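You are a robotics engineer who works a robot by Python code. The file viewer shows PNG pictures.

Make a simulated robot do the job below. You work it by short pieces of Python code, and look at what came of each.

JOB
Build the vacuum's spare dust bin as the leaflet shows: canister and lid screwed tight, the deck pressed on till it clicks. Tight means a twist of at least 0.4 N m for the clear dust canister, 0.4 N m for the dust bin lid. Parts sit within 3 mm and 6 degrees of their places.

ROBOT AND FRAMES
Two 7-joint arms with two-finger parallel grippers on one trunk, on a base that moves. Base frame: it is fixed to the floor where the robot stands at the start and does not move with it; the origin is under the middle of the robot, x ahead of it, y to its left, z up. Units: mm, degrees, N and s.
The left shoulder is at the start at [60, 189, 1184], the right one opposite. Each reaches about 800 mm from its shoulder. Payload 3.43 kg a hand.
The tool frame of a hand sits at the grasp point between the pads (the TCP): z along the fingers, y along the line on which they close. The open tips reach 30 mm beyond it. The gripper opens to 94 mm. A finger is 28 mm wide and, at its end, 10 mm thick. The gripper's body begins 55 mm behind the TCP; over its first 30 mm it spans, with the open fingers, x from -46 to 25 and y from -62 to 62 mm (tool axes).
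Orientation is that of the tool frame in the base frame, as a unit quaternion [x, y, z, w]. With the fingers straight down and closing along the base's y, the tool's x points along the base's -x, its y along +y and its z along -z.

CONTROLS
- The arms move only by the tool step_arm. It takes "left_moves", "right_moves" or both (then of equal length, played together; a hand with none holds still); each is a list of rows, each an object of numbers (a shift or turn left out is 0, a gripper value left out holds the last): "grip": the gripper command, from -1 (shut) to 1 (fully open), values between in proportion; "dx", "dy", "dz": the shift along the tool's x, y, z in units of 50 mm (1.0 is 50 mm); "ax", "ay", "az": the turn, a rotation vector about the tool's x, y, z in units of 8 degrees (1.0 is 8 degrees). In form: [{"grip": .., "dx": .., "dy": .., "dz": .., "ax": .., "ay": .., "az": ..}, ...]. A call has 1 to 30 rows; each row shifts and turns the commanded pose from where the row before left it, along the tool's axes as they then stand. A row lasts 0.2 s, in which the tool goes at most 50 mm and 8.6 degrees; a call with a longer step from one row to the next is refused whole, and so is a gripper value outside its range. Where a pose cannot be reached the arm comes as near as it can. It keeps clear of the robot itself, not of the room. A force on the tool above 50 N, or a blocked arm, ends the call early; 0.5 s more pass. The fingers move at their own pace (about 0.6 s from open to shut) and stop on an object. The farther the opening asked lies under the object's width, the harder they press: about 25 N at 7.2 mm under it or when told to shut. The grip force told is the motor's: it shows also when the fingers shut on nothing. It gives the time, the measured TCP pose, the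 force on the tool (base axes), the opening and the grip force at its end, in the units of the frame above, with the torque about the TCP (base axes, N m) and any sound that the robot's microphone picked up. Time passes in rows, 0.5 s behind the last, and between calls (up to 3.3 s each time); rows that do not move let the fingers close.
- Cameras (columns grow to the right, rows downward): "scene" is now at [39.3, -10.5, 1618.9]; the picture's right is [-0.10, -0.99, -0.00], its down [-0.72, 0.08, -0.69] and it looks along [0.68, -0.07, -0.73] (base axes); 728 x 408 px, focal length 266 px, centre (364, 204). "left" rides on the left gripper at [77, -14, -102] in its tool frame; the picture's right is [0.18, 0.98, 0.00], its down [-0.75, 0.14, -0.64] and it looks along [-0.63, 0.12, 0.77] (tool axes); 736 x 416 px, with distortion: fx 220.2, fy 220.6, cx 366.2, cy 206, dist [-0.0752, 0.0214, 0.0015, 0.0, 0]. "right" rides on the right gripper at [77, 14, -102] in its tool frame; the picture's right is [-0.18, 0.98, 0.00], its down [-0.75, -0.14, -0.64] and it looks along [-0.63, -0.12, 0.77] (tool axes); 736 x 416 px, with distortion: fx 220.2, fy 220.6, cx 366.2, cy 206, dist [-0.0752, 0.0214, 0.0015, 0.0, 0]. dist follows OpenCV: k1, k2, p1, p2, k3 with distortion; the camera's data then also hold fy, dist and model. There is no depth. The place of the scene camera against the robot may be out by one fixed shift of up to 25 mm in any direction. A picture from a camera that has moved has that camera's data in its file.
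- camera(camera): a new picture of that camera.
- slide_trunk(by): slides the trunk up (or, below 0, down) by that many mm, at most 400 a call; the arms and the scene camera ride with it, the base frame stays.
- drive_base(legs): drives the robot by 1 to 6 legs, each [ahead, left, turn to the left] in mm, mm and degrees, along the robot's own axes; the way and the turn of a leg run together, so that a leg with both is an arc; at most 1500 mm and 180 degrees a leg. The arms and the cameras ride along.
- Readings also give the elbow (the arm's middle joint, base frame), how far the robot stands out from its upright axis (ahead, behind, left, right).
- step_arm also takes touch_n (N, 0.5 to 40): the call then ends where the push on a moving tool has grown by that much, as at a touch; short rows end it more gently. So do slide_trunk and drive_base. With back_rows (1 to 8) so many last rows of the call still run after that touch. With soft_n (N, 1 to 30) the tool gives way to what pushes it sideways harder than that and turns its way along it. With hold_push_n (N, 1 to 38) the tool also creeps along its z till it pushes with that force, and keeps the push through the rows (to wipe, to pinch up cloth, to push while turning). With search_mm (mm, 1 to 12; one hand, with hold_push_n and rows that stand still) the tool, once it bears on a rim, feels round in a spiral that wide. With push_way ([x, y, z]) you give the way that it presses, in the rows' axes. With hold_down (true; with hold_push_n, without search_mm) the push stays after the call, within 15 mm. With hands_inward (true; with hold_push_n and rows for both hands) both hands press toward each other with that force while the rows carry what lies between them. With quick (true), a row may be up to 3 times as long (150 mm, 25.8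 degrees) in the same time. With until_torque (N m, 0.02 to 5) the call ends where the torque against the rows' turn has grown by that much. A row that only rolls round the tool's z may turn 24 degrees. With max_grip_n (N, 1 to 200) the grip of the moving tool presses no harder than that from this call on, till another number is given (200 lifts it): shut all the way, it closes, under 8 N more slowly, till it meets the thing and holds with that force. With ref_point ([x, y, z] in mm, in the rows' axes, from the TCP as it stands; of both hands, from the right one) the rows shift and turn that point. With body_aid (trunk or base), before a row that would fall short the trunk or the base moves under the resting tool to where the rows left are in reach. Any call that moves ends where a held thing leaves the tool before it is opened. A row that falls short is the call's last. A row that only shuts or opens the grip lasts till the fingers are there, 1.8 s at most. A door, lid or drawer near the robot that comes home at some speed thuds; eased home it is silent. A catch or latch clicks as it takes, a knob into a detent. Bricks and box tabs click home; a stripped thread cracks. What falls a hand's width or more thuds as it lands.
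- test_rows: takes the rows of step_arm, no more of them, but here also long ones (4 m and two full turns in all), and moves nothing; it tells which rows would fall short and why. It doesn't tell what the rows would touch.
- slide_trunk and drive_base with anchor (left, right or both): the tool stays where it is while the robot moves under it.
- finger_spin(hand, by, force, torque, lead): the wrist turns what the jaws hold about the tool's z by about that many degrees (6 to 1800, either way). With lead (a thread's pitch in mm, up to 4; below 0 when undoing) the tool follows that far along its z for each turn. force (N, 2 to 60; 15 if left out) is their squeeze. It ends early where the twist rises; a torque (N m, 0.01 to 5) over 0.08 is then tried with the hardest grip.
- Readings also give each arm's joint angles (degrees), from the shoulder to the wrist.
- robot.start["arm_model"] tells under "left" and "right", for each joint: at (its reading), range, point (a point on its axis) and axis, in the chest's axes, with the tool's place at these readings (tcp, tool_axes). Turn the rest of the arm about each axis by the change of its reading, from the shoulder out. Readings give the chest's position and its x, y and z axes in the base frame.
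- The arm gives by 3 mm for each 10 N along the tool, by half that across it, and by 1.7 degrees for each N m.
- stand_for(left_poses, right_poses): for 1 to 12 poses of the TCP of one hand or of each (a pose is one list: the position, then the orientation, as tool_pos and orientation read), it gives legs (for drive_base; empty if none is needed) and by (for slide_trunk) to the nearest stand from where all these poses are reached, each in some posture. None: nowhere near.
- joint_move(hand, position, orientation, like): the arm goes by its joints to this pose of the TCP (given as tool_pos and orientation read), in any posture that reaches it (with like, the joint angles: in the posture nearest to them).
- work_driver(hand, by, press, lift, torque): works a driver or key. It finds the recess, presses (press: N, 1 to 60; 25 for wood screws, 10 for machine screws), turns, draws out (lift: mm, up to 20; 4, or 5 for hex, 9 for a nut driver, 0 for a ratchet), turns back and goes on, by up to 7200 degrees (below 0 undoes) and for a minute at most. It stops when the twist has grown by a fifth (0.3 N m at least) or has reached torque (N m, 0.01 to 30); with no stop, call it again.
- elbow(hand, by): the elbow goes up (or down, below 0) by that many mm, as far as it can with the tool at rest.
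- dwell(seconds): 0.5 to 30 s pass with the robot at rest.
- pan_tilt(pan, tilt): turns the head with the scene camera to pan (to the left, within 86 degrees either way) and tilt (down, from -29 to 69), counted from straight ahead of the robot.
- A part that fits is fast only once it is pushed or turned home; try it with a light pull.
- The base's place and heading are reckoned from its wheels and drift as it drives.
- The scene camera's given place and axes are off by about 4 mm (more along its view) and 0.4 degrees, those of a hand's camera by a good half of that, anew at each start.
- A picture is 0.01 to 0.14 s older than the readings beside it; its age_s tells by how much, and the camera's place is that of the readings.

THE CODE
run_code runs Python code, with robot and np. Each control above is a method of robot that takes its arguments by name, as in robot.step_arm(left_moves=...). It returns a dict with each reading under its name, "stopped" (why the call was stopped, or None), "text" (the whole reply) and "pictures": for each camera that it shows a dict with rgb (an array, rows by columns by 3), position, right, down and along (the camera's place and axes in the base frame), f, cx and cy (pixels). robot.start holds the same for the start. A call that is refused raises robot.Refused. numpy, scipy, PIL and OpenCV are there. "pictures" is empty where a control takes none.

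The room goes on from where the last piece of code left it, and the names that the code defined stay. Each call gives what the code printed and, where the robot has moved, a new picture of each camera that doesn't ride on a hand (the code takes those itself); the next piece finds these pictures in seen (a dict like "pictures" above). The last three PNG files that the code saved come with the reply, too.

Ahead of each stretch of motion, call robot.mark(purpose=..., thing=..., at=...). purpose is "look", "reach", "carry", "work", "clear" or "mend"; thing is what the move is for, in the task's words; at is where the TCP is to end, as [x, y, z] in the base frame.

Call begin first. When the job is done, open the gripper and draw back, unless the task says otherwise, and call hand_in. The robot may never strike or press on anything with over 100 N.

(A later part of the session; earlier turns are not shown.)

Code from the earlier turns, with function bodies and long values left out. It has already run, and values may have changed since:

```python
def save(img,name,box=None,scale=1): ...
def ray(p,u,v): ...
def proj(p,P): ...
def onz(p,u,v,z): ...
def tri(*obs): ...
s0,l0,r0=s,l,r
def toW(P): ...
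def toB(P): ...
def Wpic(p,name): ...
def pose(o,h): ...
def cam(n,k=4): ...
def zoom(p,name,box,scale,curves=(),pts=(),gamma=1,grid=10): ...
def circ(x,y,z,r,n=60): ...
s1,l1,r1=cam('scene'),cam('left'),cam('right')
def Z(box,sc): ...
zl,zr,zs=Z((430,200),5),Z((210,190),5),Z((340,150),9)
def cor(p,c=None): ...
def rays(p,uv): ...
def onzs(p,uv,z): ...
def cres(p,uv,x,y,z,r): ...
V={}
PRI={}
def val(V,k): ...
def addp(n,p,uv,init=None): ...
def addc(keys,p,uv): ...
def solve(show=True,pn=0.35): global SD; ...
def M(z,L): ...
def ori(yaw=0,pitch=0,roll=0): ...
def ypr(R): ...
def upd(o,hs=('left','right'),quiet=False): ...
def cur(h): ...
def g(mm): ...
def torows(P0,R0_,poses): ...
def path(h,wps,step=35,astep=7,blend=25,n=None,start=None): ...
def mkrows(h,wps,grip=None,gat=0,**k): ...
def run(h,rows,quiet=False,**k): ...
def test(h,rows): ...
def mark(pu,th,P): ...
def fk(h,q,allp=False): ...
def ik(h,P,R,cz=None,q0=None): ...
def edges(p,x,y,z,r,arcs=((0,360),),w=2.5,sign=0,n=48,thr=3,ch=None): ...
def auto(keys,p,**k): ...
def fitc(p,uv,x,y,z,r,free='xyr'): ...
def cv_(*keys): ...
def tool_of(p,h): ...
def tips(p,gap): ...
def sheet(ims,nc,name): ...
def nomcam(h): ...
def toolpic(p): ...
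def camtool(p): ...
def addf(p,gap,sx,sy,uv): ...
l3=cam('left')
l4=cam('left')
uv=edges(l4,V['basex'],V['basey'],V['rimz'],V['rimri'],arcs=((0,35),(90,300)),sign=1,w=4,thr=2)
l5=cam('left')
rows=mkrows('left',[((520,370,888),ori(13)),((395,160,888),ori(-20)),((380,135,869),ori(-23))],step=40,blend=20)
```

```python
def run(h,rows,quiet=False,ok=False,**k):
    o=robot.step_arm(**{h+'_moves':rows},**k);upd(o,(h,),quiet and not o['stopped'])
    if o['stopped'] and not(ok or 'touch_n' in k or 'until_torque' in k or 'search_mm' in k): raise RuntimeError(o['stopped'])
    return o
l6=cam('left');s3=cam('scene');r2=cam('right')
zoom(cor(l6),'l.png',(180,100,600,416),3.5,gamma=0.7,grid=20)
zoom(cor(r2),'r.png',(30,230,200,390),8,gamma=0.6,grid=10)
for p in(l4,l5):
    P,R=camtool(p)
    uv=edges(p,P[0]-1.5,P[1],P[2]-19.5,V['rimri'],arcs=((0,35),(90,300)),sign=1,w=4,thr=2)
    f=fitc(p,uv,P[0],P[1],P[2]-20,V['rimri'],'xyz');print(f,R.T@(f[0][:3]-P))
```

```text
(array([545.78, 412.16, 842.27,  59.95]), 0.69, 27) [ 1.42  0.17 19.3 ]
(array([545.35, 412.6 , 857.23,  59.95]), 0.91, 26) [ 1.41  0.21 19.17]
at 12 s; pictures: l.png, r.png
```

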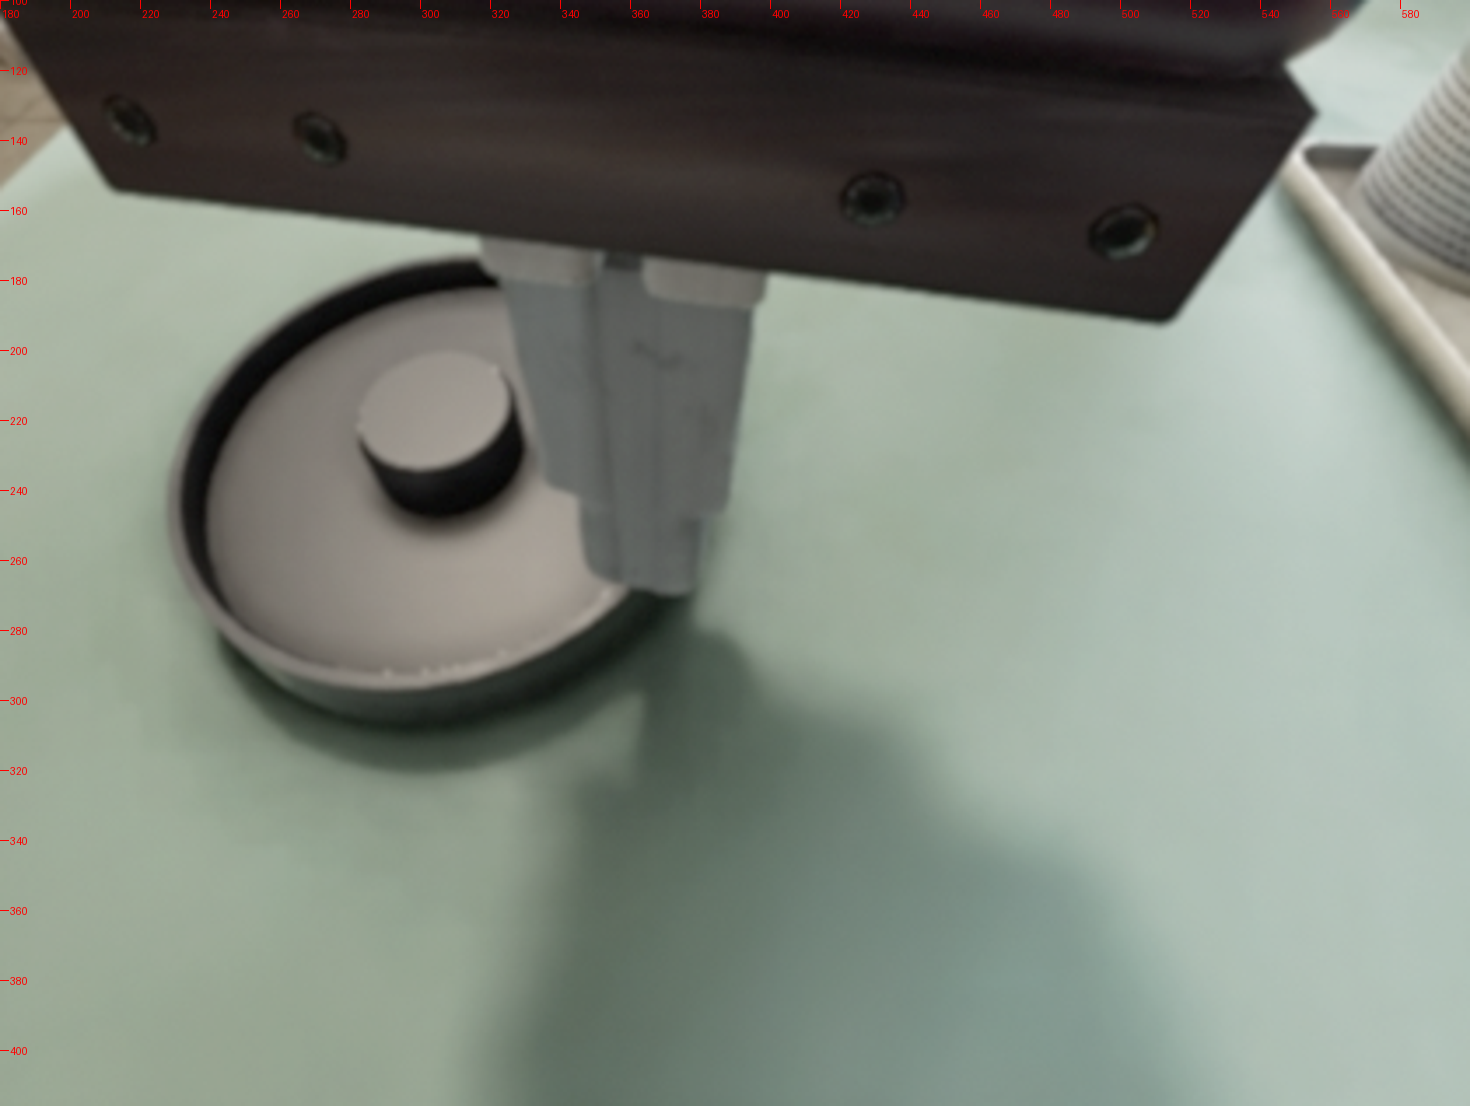

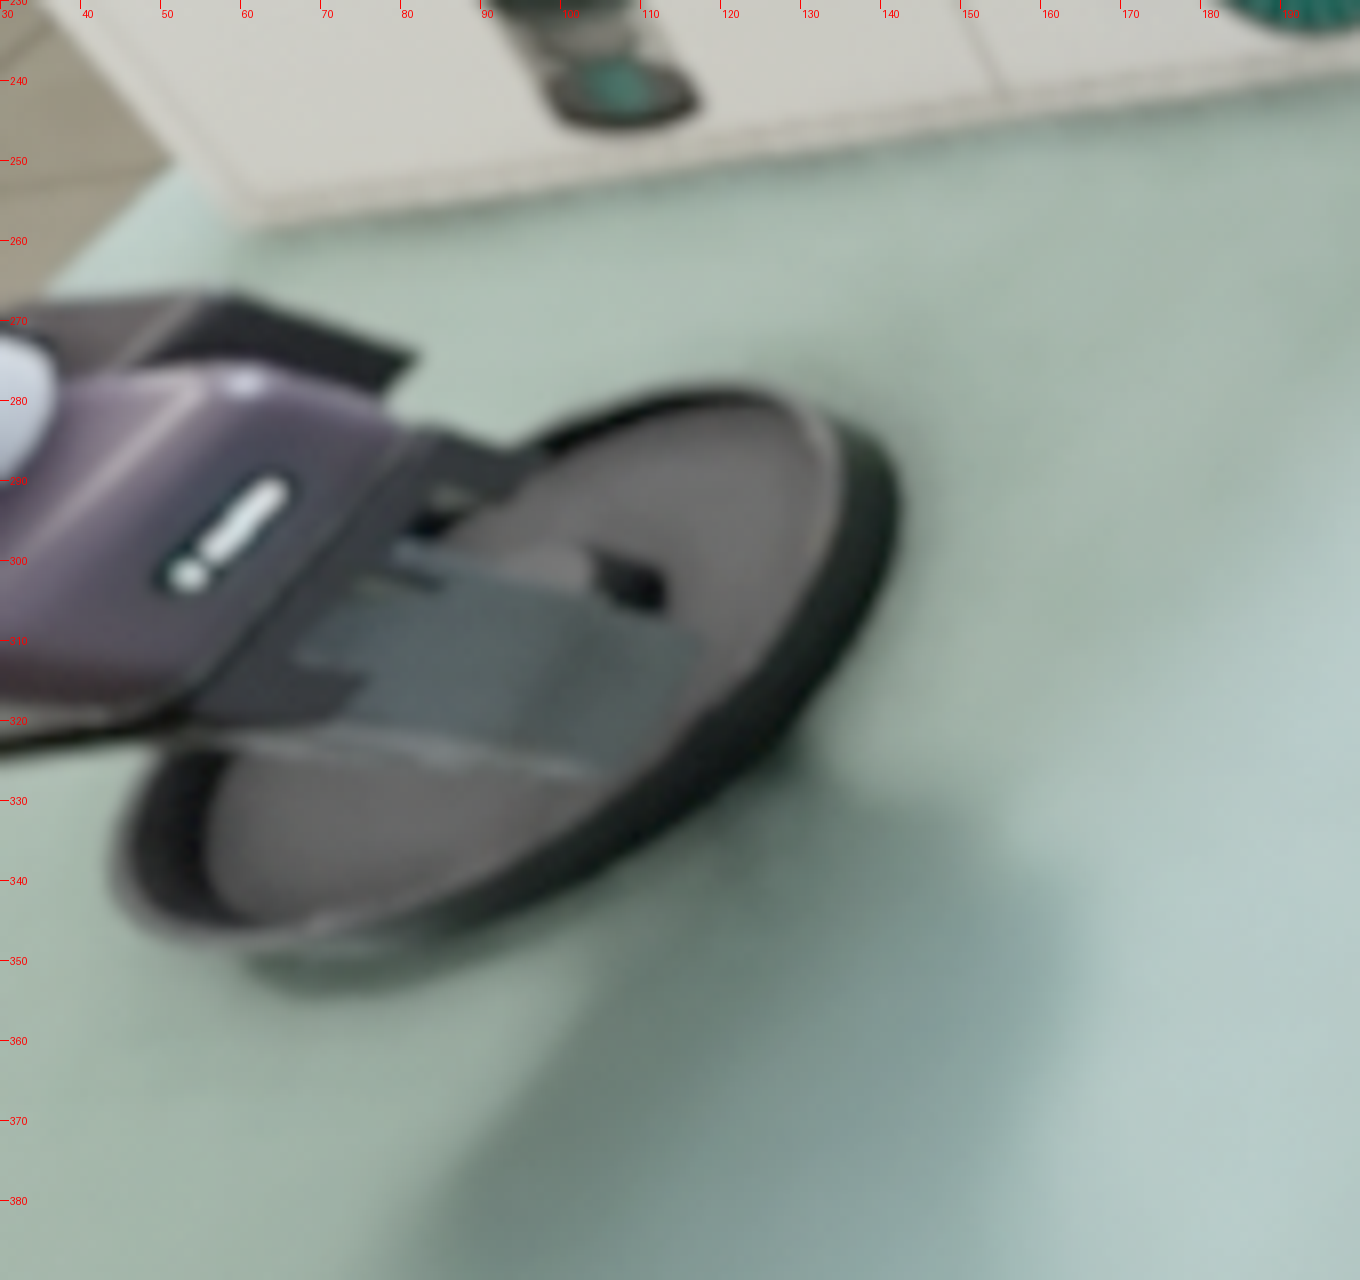

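```python
z=Z((180,100),3.5)
b=onz(cor(l6),*z(435,411),V['bossz']);print(b)
V.update(b2x=b[0],b2y=b[1],bossr0=19)
auto(('b2x','b2y','rimz','rimri'),l6,arcs=((25,150),),sign=1,w=3,thr=3)
auto(('b2x','b2y','floorz','rimri'),l6,arcs=((25,150),),sign=-1,w=3,thr=3)
auto(('b2x','b2y','bossz','bossr'),l6,arcs=((120,290),),sign=-1,w=3,thr=3)
auto(('b2x','b2y','rimz','rimro'),l6,arcs=((170,235),),sign=-1,w=3,thr=3)
solve(('b','rim','tab','floor','f'),pn=.5)
cs=[cv_('b2x','b2y','bossz','bossr'),cv_('b2x','b2y','floorz',19),cv_('b2x','b2y','rimz','rimri'),cv_('b2x','b2y','tabz','rimro')]
del V['bossr0']
zoom(cor(l6),'l.png',(215,160,395,320),7,gamma=0.7,grid=20,curves=cs)
zoom(cor(r2),'r.png',(30,260,160,370),8,gamma=0.6,grid=10,curves=cs)
```

```text
[476.45 300.65 847.05]
('rimz', 'rimri') left 17
('floorz', 'rimri') left 17
('bossz', 'bossr') left 23
('rimz', 'rimro') left 9
code8:51: RuntimeWarning: invalid value encountered in sqrt
  sd=np.sqrt(np.diag(np.linalg.pinv(S.jac.T@S.jac)))
basex=546.1(1.0) basey=410.9(0.8) bossz=847.2(1.7) bossr=17.1(0.1) rimz=841.4(1.7) rimro=62.8(0.4) tabz=823.7(1.6) floorz=828.9(1.8) rimri=59.9(0.4) fd=1.3(0.4) fw=14.0(0.1) fz=30.0(0.7) b2x=476.1(1.3) b2y=300.2(0.9) bossr0=-12956.8(nan)
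{'left': array([ 1.82, -1.36,  4.96, -0.12,  0.09,  0.02]), 'right': array([ 0.03, -0.24, -1.15, -0.19, -0.  ,  0.21]), 'scene': array([10.03,  9.82,  7.94, -0.06,  0.32, -0.07])}
big res [('left', 'canz', 0.59), ('right', 'canz', 0.55), ('scene', 'canz0', 0.56), ('scene', 'tabz', 0.52), ('left', 'rimz', 0.54), ('left', 'fz', 0.53), ('left', 'fz', 0.54), ('left', 'rimz', 0.85), ('left', 'rimz', 0.62), ('left', 'floorz', 0.58)]
at 12 s; pictures: l.png, r.png
```

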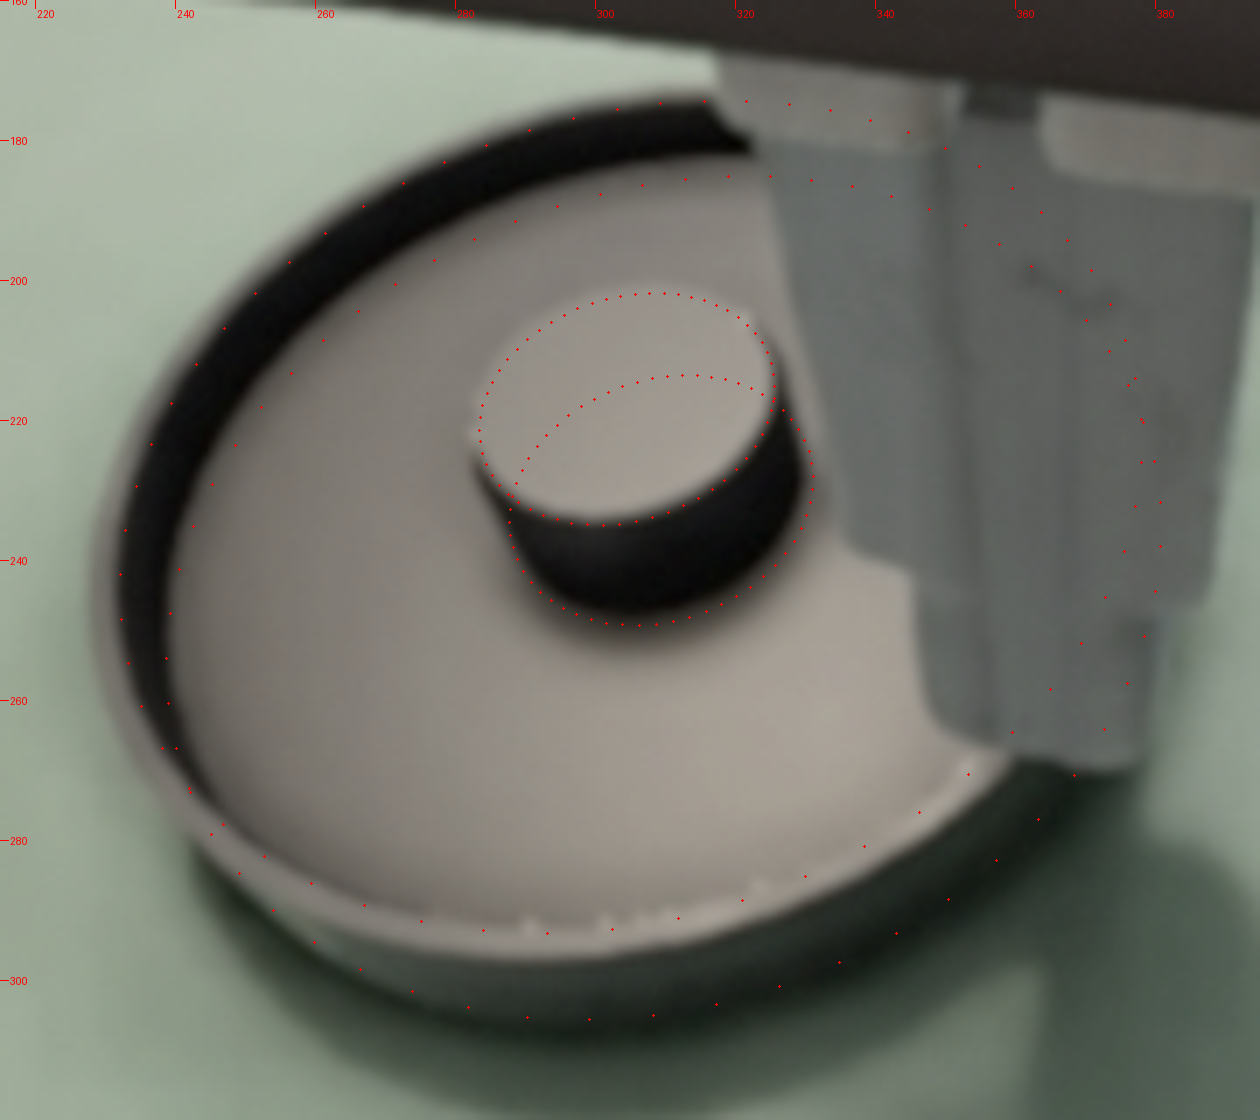

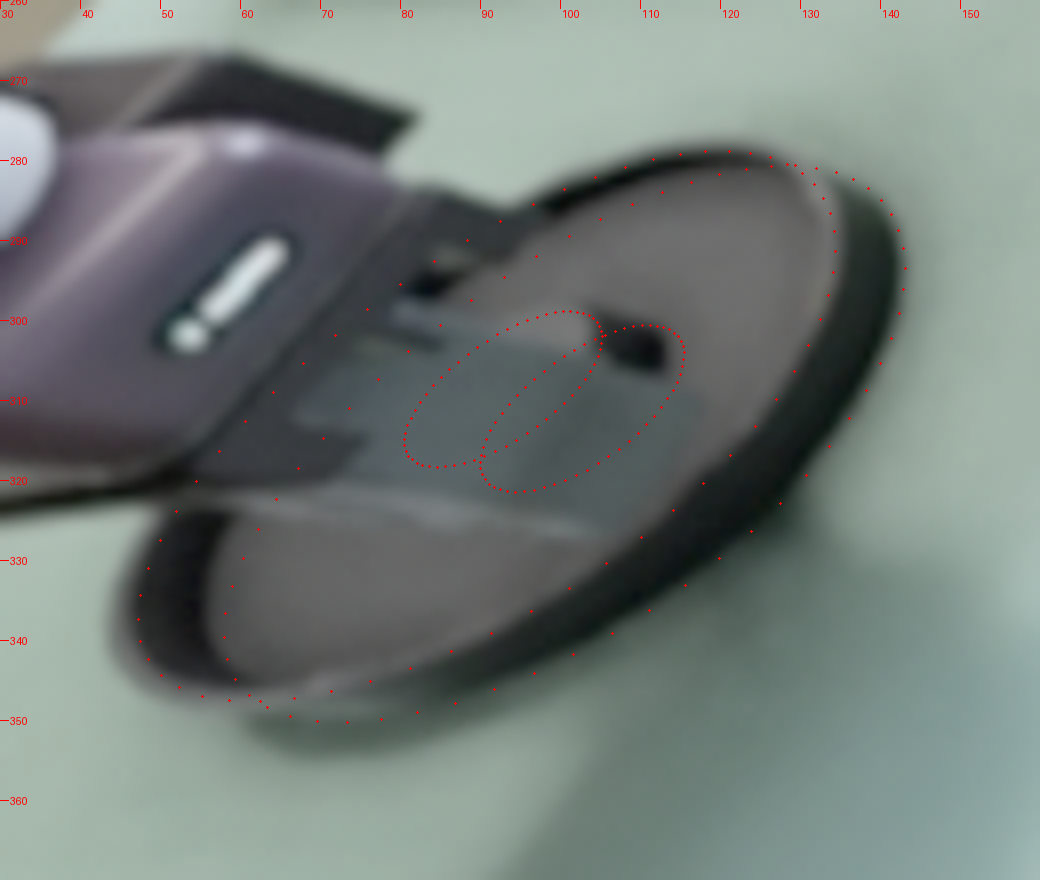

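```python
mark('mend','dust bin base',(476,300,861))
run('left',mkrows('left',[((476.2,300.3,892),ori(-23)),((476.2,300.3,861),ori(-23))],step=22,blend=8,grip=g(60)))
run('left',[{'grip':-1}])
mark('carry','dust bin base',(380,135,861))
P,R=cur('left')
run('left',mkrows('left',[((380,135,P[2]+.3),None)],step=24))
l7=cam('left');print(camtool(l7)[0],ypr(camtool(l7)[1]))
P,R=camtool(l7)
uv=edges(l7,P[0],P[1],V['rimz'],V['rimri'],arcs=((-40,-8),(47,257)),sign=1,w=4,thr=2)
f=fitc(l7,uv,P[0],P[1],P[2]-20,V['rimri'],'xyz');print(f,R.T@(f[0][:3]-P))
zoom(cor(l7),'l.png',(0,0,736,416),2,gamma=0.8,grid=50)
```

```text
t 14.3 stopped: None chest z 1183.7 ["left joints allow a turn about the tool's z of: [130.0, -210.0]"]
  left [475.46 300.91 860.7 ] ypr [-22.81   0.1    0.12] F [ 0.78 -1.6   2.4 ] M [-0.09  0.06  0.02] gap 60.0 0.4 q [15.1, 49.5, 24.8, 80.9, -0.1, 24.6, -38.0]
t 15.3 stopped: None chest z 1183.7 ["left joints allow a turn about the tool's z of: [130.0, -210.0]"]
  left [475.76 301.36 861.  ] ypr [-22.81  -0.     0.  ] F [ 0.55 -0.32  2.1 ] M [-0.03 -0.03 -0.01] gap 37.1 24.9 q [15.2, 49.6, 24.7, 80.8, 0.2, 24.8, -38.3]
t 17.6 stopped: None chest z 1184.8 ["left joints allow a turn about the tool's z of: [160.0, -180.0]"]
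  left [379.54 134.86 860.4 ] ypr [-22.81   0.23   0.02] F [ 0.64 -0.34  1.7 ] M [-0.03 -0.06  0.03] gap 37.1 25.1 q [-9.5, 35.6, 36.2, 101.1, 0.4, 6.9, -13.7]
[378.55 135.68 860.68] [-22.84   0.22  -0.03]
(array([379.16, 135.67, 841.39,  59.95]), 1.82, 23) [-0.49  0.23 19.3 ]
at 18 s; pictures: scene, l.png
```

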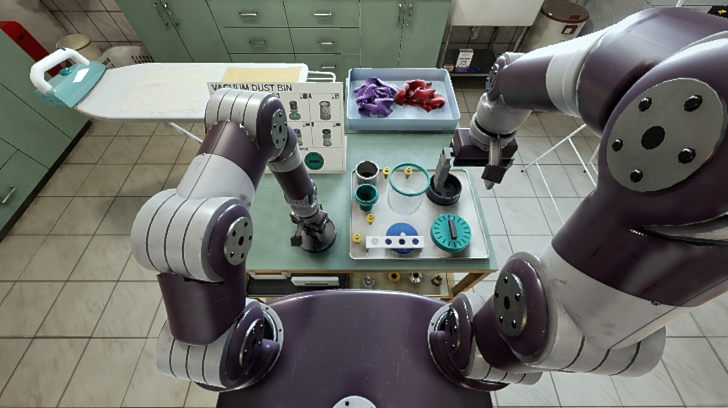

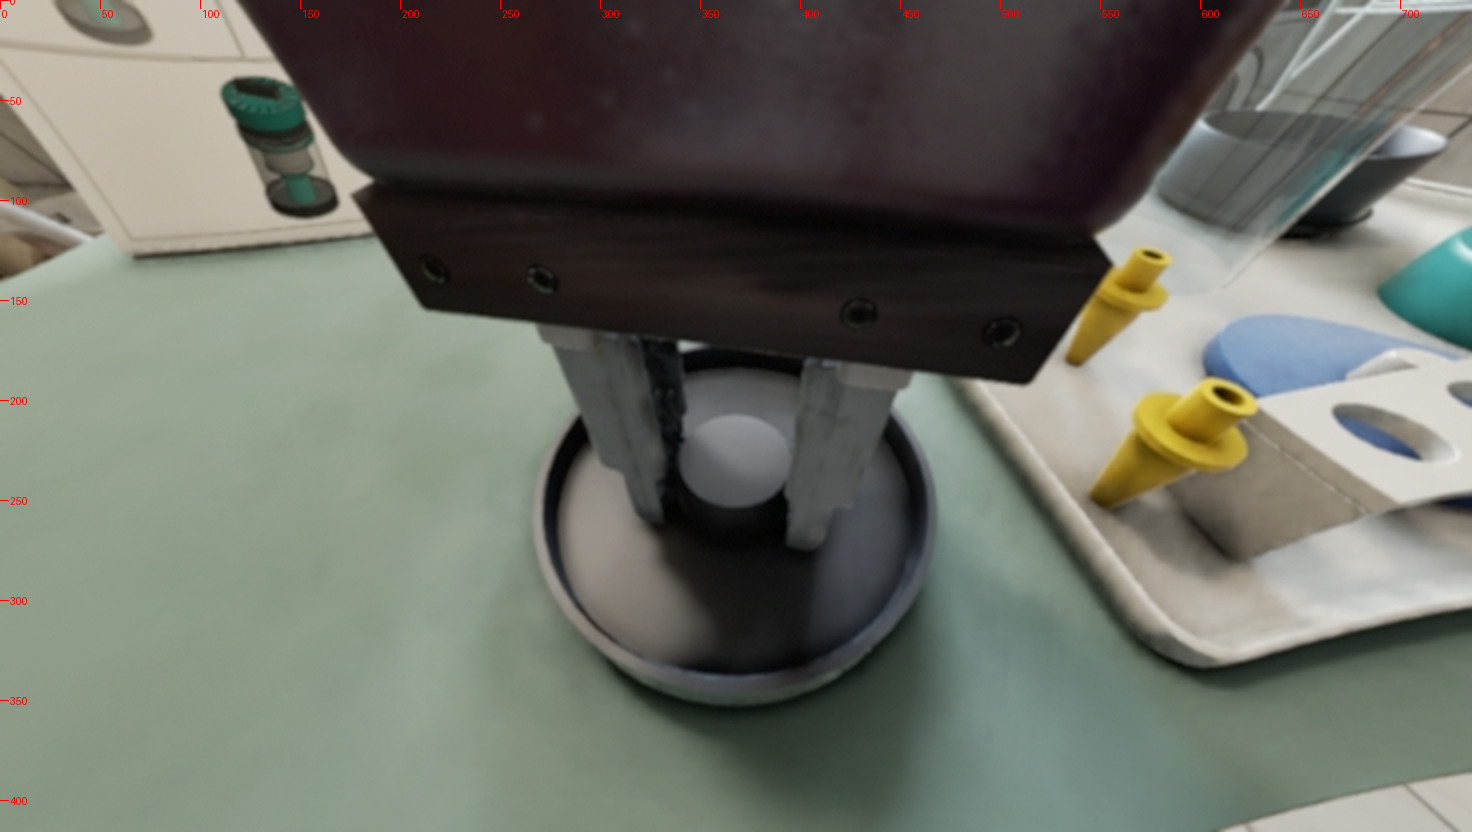

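```python
b=onz(cor(l7),735/2,461/2,V['bossz']);print(b)
V.update(b3x=b[0],b3y=b[1])
auto(('b3x','b3y','rimz','rimri'),l7,arcs=((-45,-8),(47,257)),sign=1,w=3,thr=2)
auto(('b3x','b3y','bossz','bossr'),l7,arcs=((90,230),),sign=-1,w=3,thr=2)
addp('Atop',l7,(1228/2,396/2));addp('Btop',l7,(1152/2,256/2))
PRI['floorz']=(830.5,1.5)
solve(('b','rim','tab','floor','f','A','B'),pn=.5)
cs=[cv_('b3x','b3y','bossz','bossr'),cv_('b3x','b3y','rimz','rimri'),cv_('b3x','b3y','tabz','rimro')]
zoom(cor(l7),'l.png',(250,160,490,370),5,gamma=0.7,grid=20,curves=cs)
cs=[]
for n in 'AB':
    x,y,zt=[V[n+'top'+k] for k in 'xyz']
    cs+=[circ(x,y,zt,5.5,20),circ(x,y,zt-13,13,30),circ(x,y,zt-55,3.5,10)]
zoom(cor(l7),'l2.png',(510,30,736,270),5.5,gamma=0.8,grid=20,curves=cs)
zoom(cor(l7),'l3.png',(90,25,190,120),10,gamma=0.7,grid=20)
```

```text
[381.57 134.67 847.25]
('rimz', 'rimri') left 29
('bossz', 'bossr') left 19
Atopx=351.3(0.8) Atopy=6.6(0.7) Atopz=880.2(1.1) Btopx=417.2(0.8) Btopy=-34.2(0.7) Btopz=880.3(1.1) Btipx=418.4(1.0) Btipy=-34.4(0.7) Btipz=823.9(1.6) basex=545.6(0.8) basey=410.6(0.7) bossz=848.3(1.1) bossr=17.1(0.1) rimz=842.4(1.1) rimro=62.6(0.4) tabz=824.7(1.1) floorz=830.1(1.1) rimri=59.8(0.4) fd=1.5(0.3) fw=14.0(0.1) fz=29.9(0.6) b2x=475.4(1.1) b2y=300.0(0.8) b3x=382.2(0.9) b3y=135.0(0.7)
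{'left': array([ 1.69, -1.  ,  4.14,  0.05,  0.09, -0.02]), 'right': array([-0.04, -0.36, -1.9 , -0.18,  0.  ,  0.21]), 'scene': array([10.2 ,  9.88,  7.47, -0.05,  0.32, -0.08])}
big res [('left', 'canz', 0.59), ('right', 'canz', 0.55), ('scene', 'canz0', 0.56), ('scene', 'tabz', 0.53), ('left', 'rimz', 0.55), ('left', 'fz', 0.56), ('left', 'fz', 0.54), ('left', 'rimz', 0.85), ('left', 'rimz', 0.62), ('left', 'floorz', 0.62), ('left', 'rimz', 1.14)]
at 18 s; pictures: l.png, l2.png, l3.png
```

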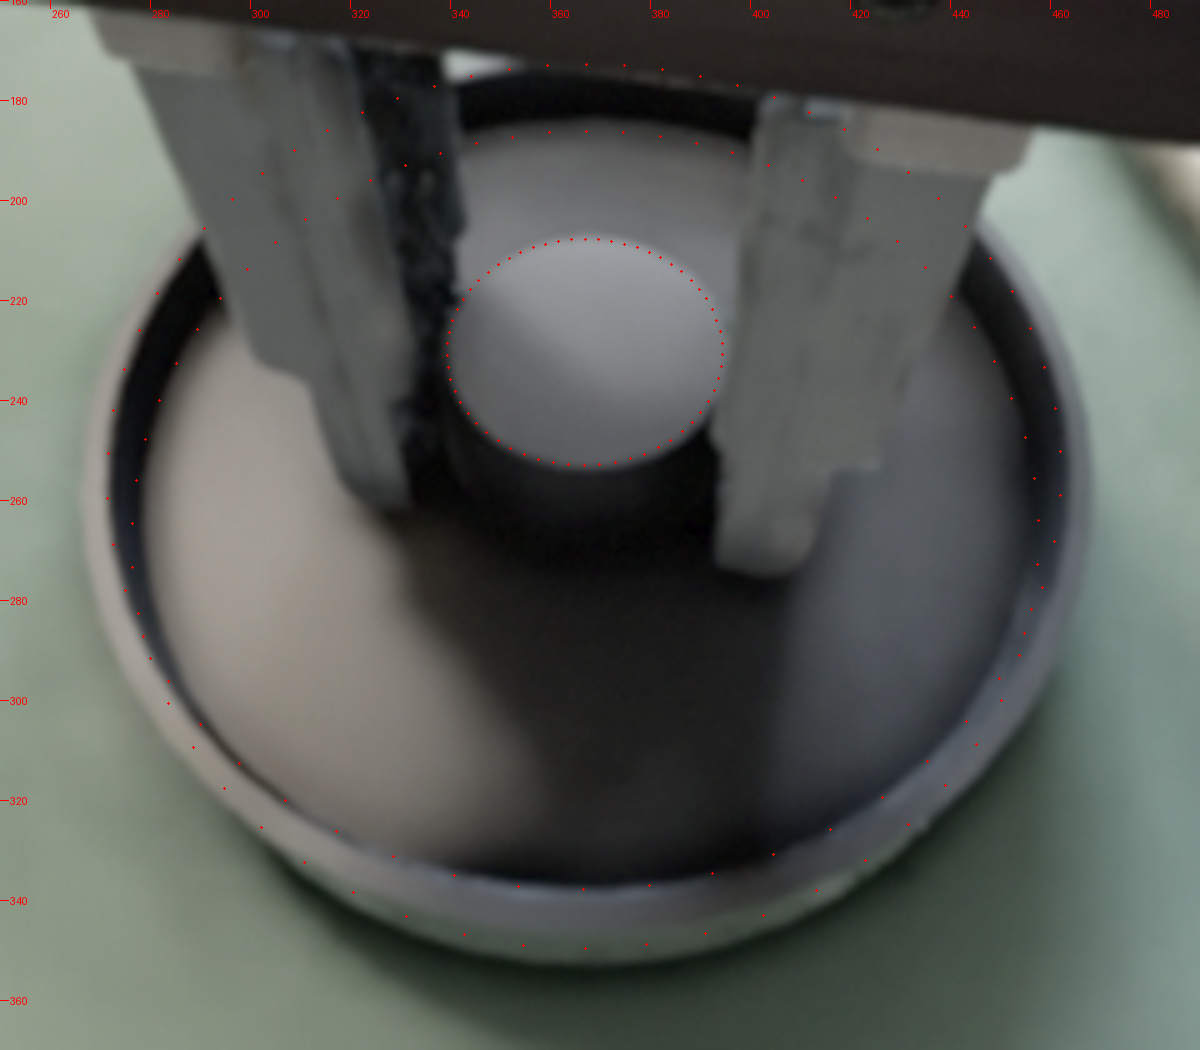

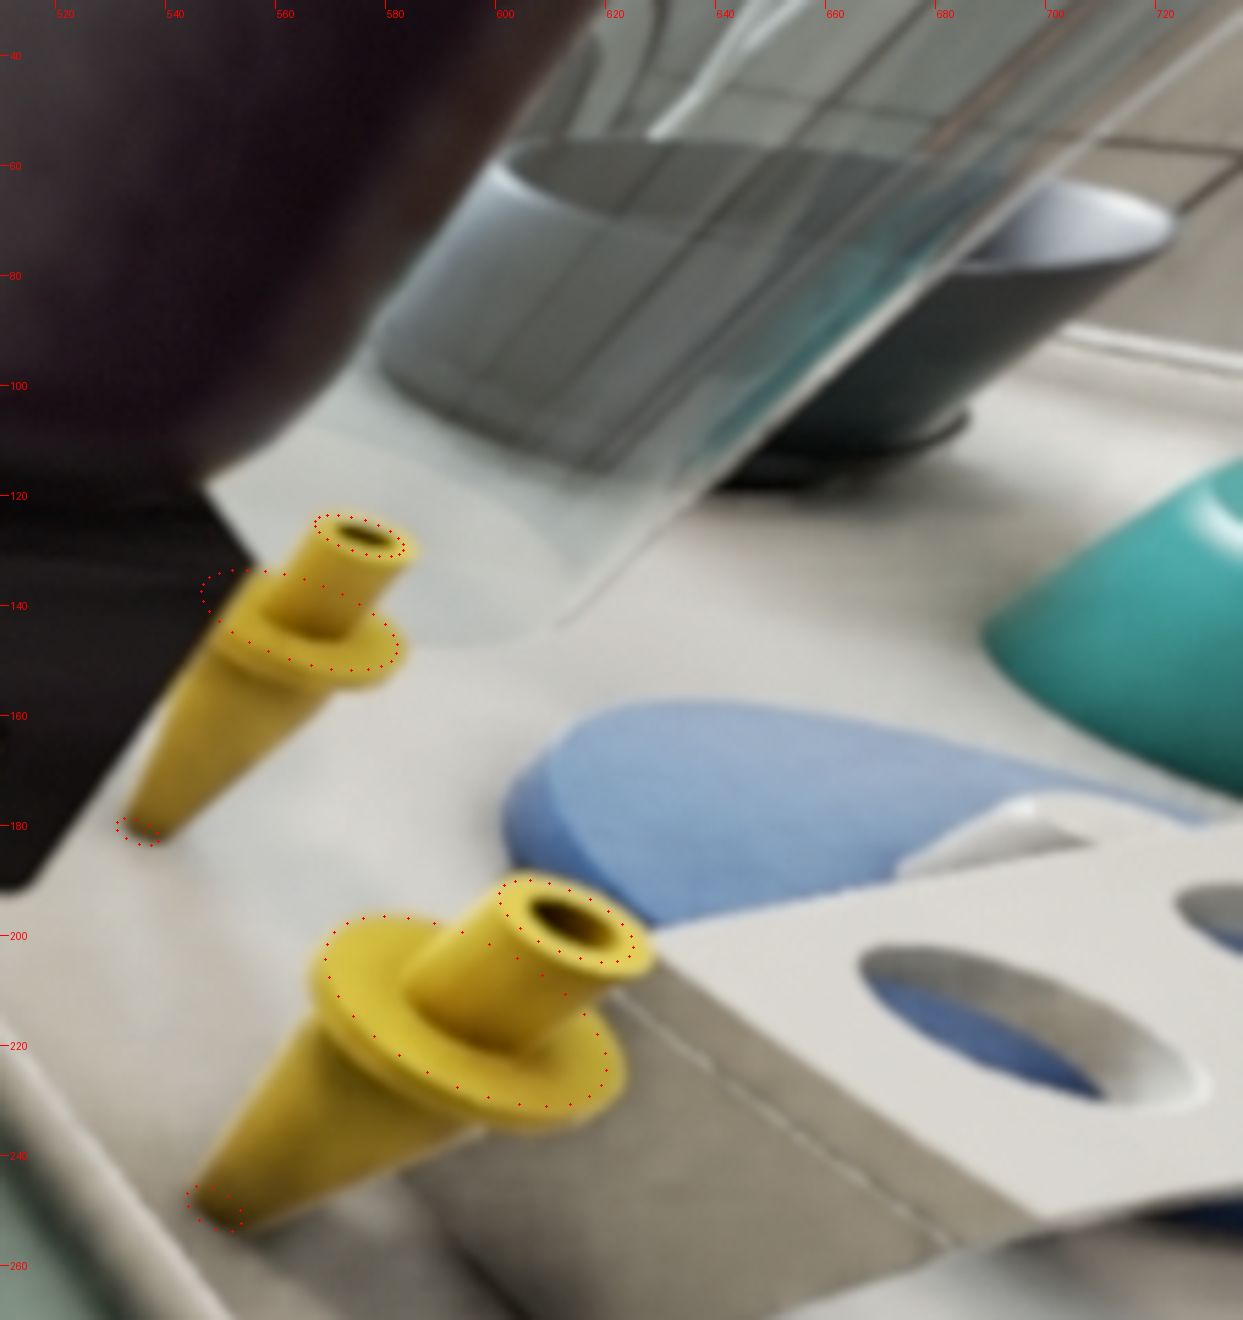

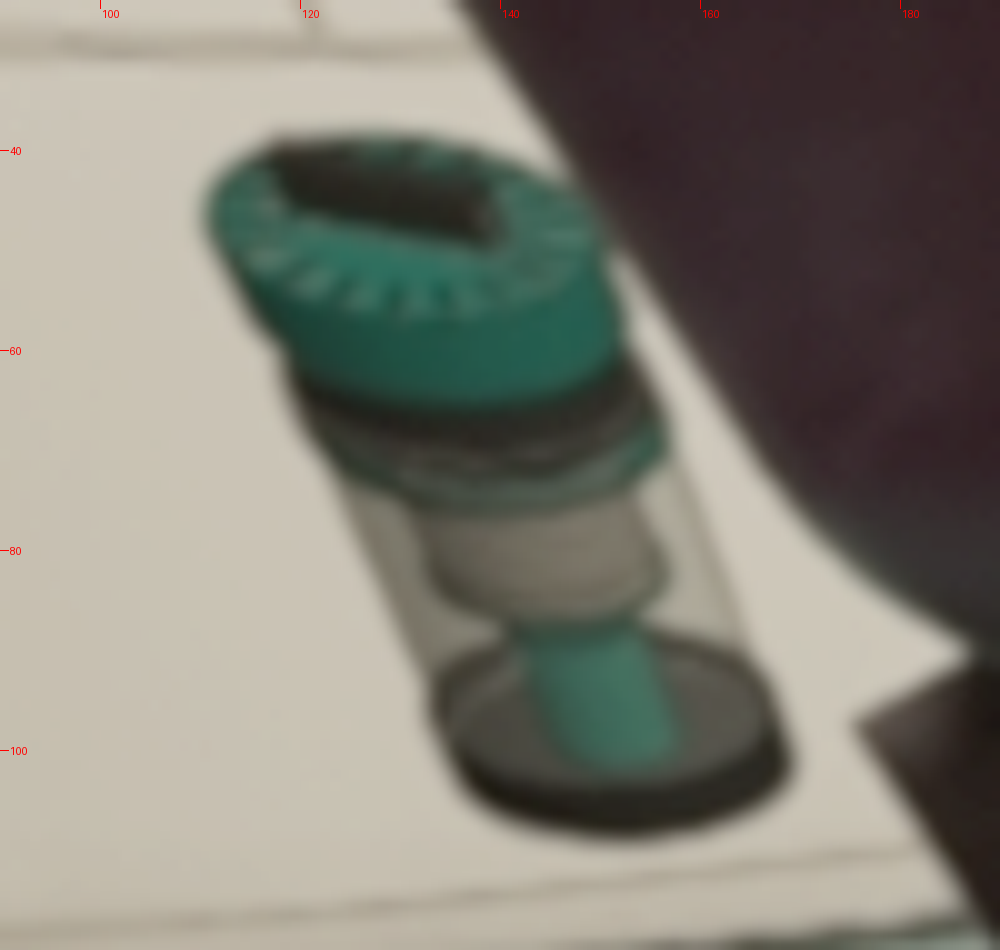

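```python
mark('clear','dust bin base',(380,135,900))
run('left',[{'grip':g(62)}],quiet=True)
mark('reach','cyclone cone',(486,-21,905))
rows=mkrows('left',[((380,135,905),ori(-23)),((415,80,960),ori(-32)),((474,-11,958),ori(-40))],step=35,blend=20,grip=1,gat=.35)
test('left',rows);run('left',rows)
l8=cam('left');r2=cam('right');s3=cam('scene')
zoom(cor(l8),'l.png',(0,0,736,416),2,gamma=0.8,grid=50)
zoom(cor(l8),'l2.png',(230,150,480,360),6,gamma=0.8,grid=20,curves=[cv_('conx','cony','conz','conri')])
```

```text
TEST every row is in reach
t 20.9 stopped: None chest z 1184.9 ["left joints allow a turn about the tool's z of: [150.0, -180.0]"]
  left [472.6  -10.94 955.7 ] ypr [-39.94  -0.25   0.06] F [ 0.54 -0.83 -0.2 ] M [0.02 0.02 0.01] gap 93.6 0.0 q [-25.9, 41.7, 18.9, 80.6, -0.1, 38.9, -14.0]
at 21 s; pictures: scene, l.png, l2.png
```

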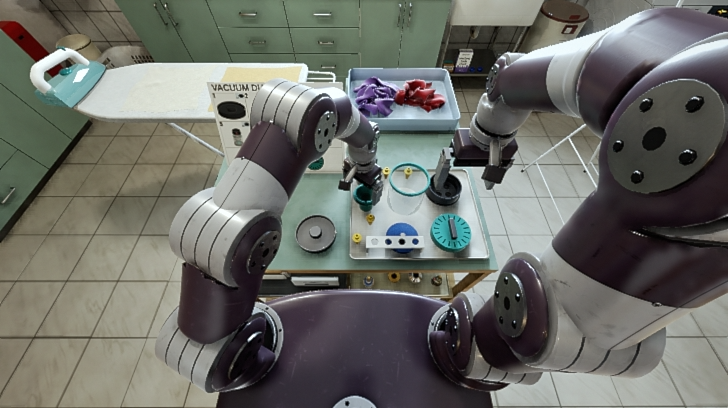

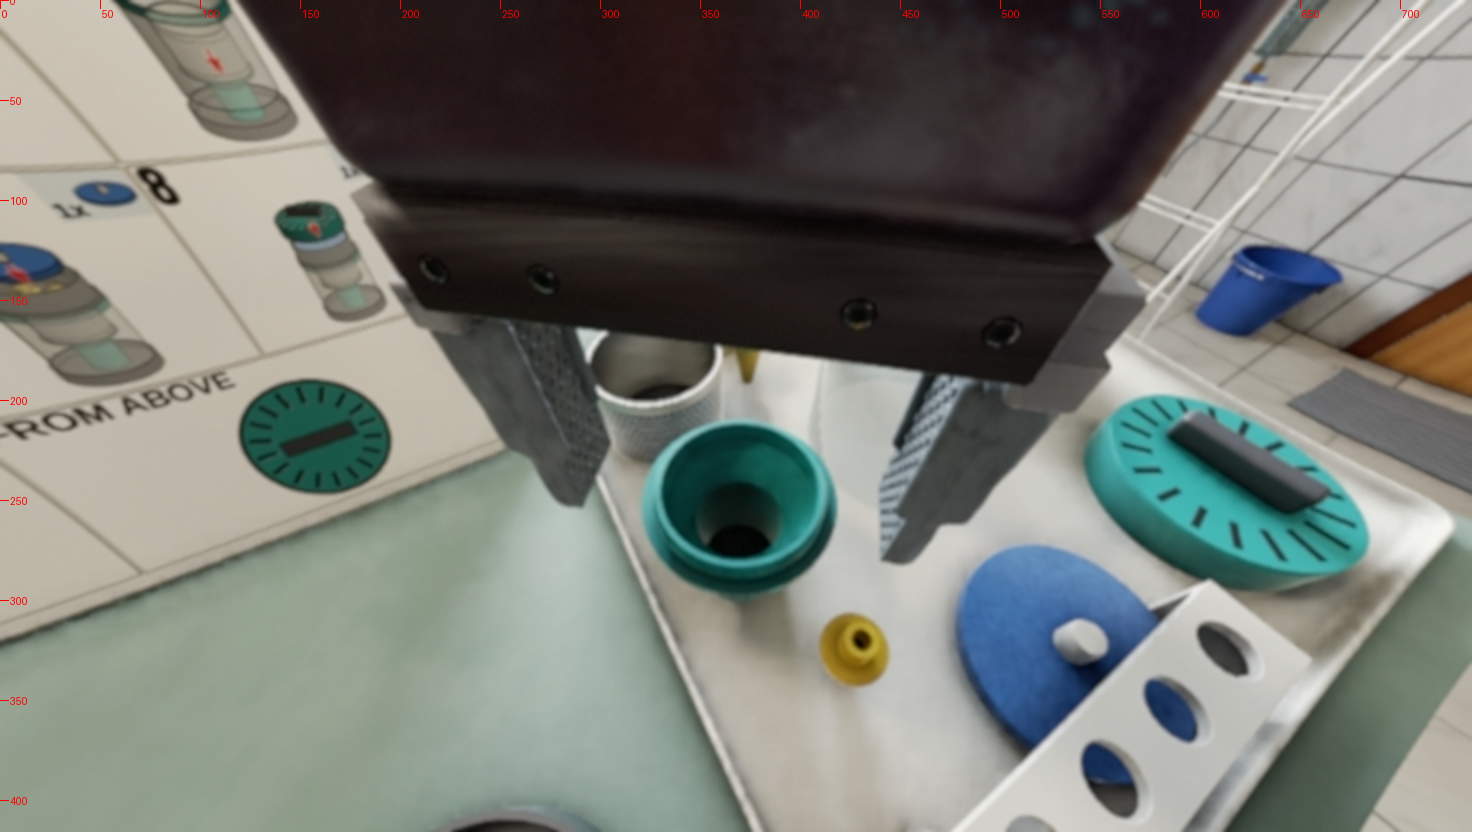

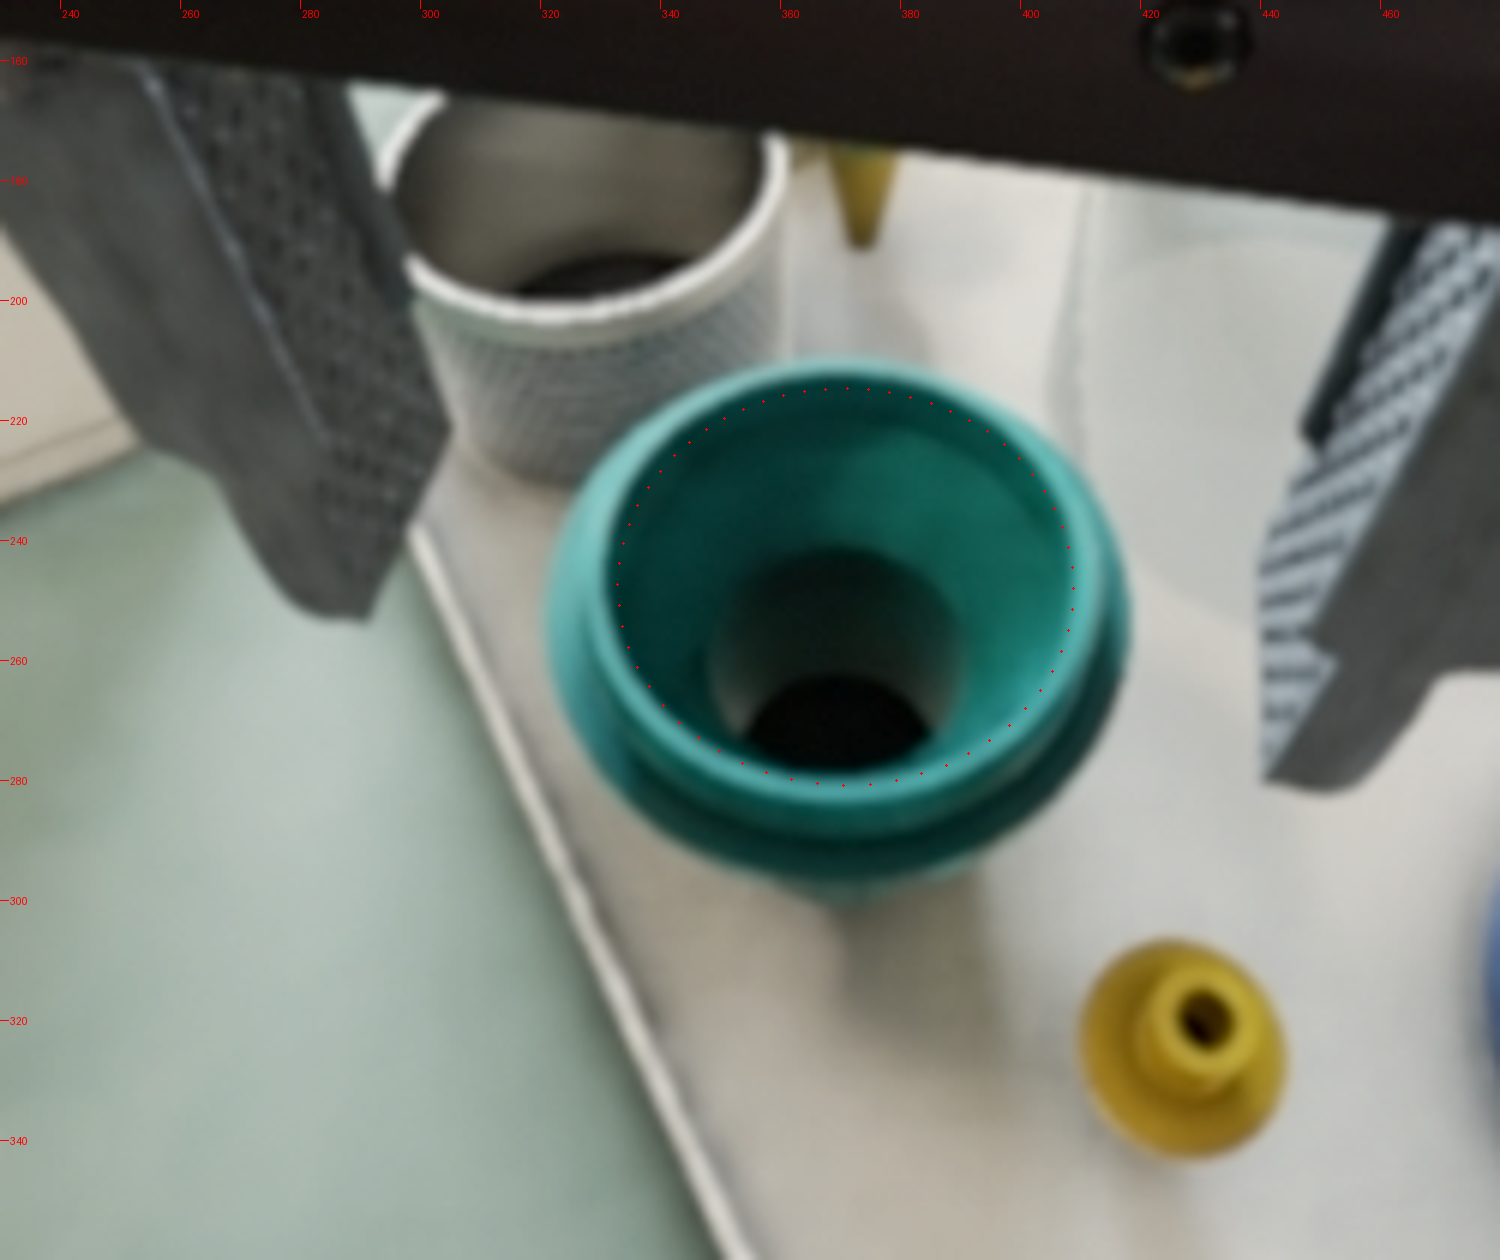

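```python
z=Z((230,150),6)
auto(('conx','cony','conz','conri'),l8,sign=1,w=4,thr=3)
addp('Btop',l8,z(1205,1019));addp('Ctip',l8,z(861,243))
V.update(conro=34,cfz=890,cfr=41,cbz=825,cbr=21,shx=578,shy=-24,shz=898,shri=35,shro=39,shr0=37)
addc(('conx','cony','conz','conro'),l8,M(z,[(585,600),(610,690),(680,765),(770,798),(840,805),(930,793),(1020,742),(1085,655),(1104,570),(1080,470),(1000,398),(920,363),(840,354),(760,366)]))
addc(('conx','cony','cfz','cfr'),l8,M(z,[(565,505),(544,600),(555,700),(600,780),(670,843),(750,877),(960,862),(1040,808),(1100,730),(1132,630),(1120,530)]))
addc(('conx','cony','cbz','cbr'),l1,M(zl,[(140,412),(160,458),(205,484),(240,478)]))
addc(('conx','cony','cbz','cbr'),r1,M(zr,[(338,440),(322,480),(285,502),(250,497)]))
addc(('conx','cony','cbz','cbr'),s1,M(zs,[(183,520),(205,545),(236,554),(270,545),(290,520)]))
addc(('shx','shy','shz','shri'),l8,M(z,[(440,110),(400,165),(420,258),(480,290),(550,301),(630,292),(700,262),(750,210),(768,160)]))
addc(('shx','shy','shz','shro'),l8,M(z,[(420,98),(378,165),(420,287),(480,314),(550,323),(640,312),(715,278),(770,222),(789,160)]))
addc(('shx','shy','shz','shri'),s1,M(zs,[(155,178),(185,125),(246,104),(305,122),(338,178),(305,232),(246,249),(185,232)]))
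addc(('shx','shy','cbz','shr0'),l8,M(z,[(470,450),(510,478),(560,492)]))
z6=Z((180,100),3.5)
addc(('shx','shy','cbz','shr0'),l6,M(z6,[(1352,212),(1375,250),(1420,278),(1460,292)]))
solve(('con','cf','cb','sh','b3','B','C','can','tab'),pn=.5)
cs=[cv_('conx','cony','conz','conri'),cv_('conx','cony','cfz','cfr'),cv_('conx','cony','cbz','cbr'),cv_('shx','shy','shz','shro'),cv_('shx','shy','cbz','shr0')]
bs=[cv_('b3x','b3y','bossz','bossr'),cv_('b3x','b3y','rimz','rimri'),cv_('b3x','b3y','tabz','rimro')]
zoom(cor(l8),'l2.png',(280,150,450,320),7,gamma=0.8,grid=20,curves=cs)
zoom(cor(r2),'r.png',(60,200,340,416),5,gamma=0.8,grid=20,curves=cs+bs)
sheet([zoom(cor(s3),None,(285,205,345,260),10,curves=bs),zoom(cor(l1),None,(450,240,520,305),9,curves=cs),zoom(Wpic(s0,'scene'),None,(350,175,385,212),16)],2,'s.png')
```

```text
('conz', 'conri') left 48
Btopx=417.7(0.7) Btopy=-34.5(0.6) Btopz=880.4(1.1) Btipx=418.7(0.9) Btipy=-34.6(0.7) Btipz=824.3(1.6) Ctipx=602.9(1.5) Ctipy=-92.9(0.8) Ctipz=824.3(1.9) canx=505.6(0.9) cany=-149.9(0.7) canz=955.8(1.2) canro=61.4(0.4) canz0=827.9(1.4) canr0=56.4(0.3) conx=486.7(0.8) cony=-21.4(0.5) conz=902.5(1.2) conri=31.1(0.2) tabz=824.5(1.1) b3x=382.4(0.8) b3y=134.7(0.7) conro=34.8(0.2) cfz=893.9(1.3) cfr=41.0(0.2) cbz=825.2(1.3) cbr=21.3(0.4) shx=594.6(1.3) shy=-25.6(0.7) shz=885.0(1.4) shri=35.1(0.2) shro=39.9(0.3) shr0=36.7(0.8)
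{'left': array([ 1.74, -0.98,  4.47,  0.04,  0.13, -0.12]), 'right': array([-0.19, -0.33, -1.9 , -0.12,  0.02,  0.18]), 'scene': array([ 9.93,  9.34,  7.42, -0.05,  0.34, -0.12])}
big res [('left', 'canz', 0.59), ('right', 'canz', 0.55), ('scene', 'canz0', 0.56), ('right', 'conz', 0.58), ('scene', 'tabz', 0.52), ('left', 'rimz', 0.56), ('left', 'fz', 0.63), ('left', 'fz', 0.56), ('left', 'rimz', 0.84), ('left', 'rimz', 0.63), ('left', 'floorz', 0.63), ('left', 'rimz', 1.13), ('left', 'conz', 0.66), ('left', 'cfz', 0.71), ('left', 'cbz', 0.79), ('left', 'cbz', 0.66)]
at 21 s; pictures: l2.png, r.png, s.png
```

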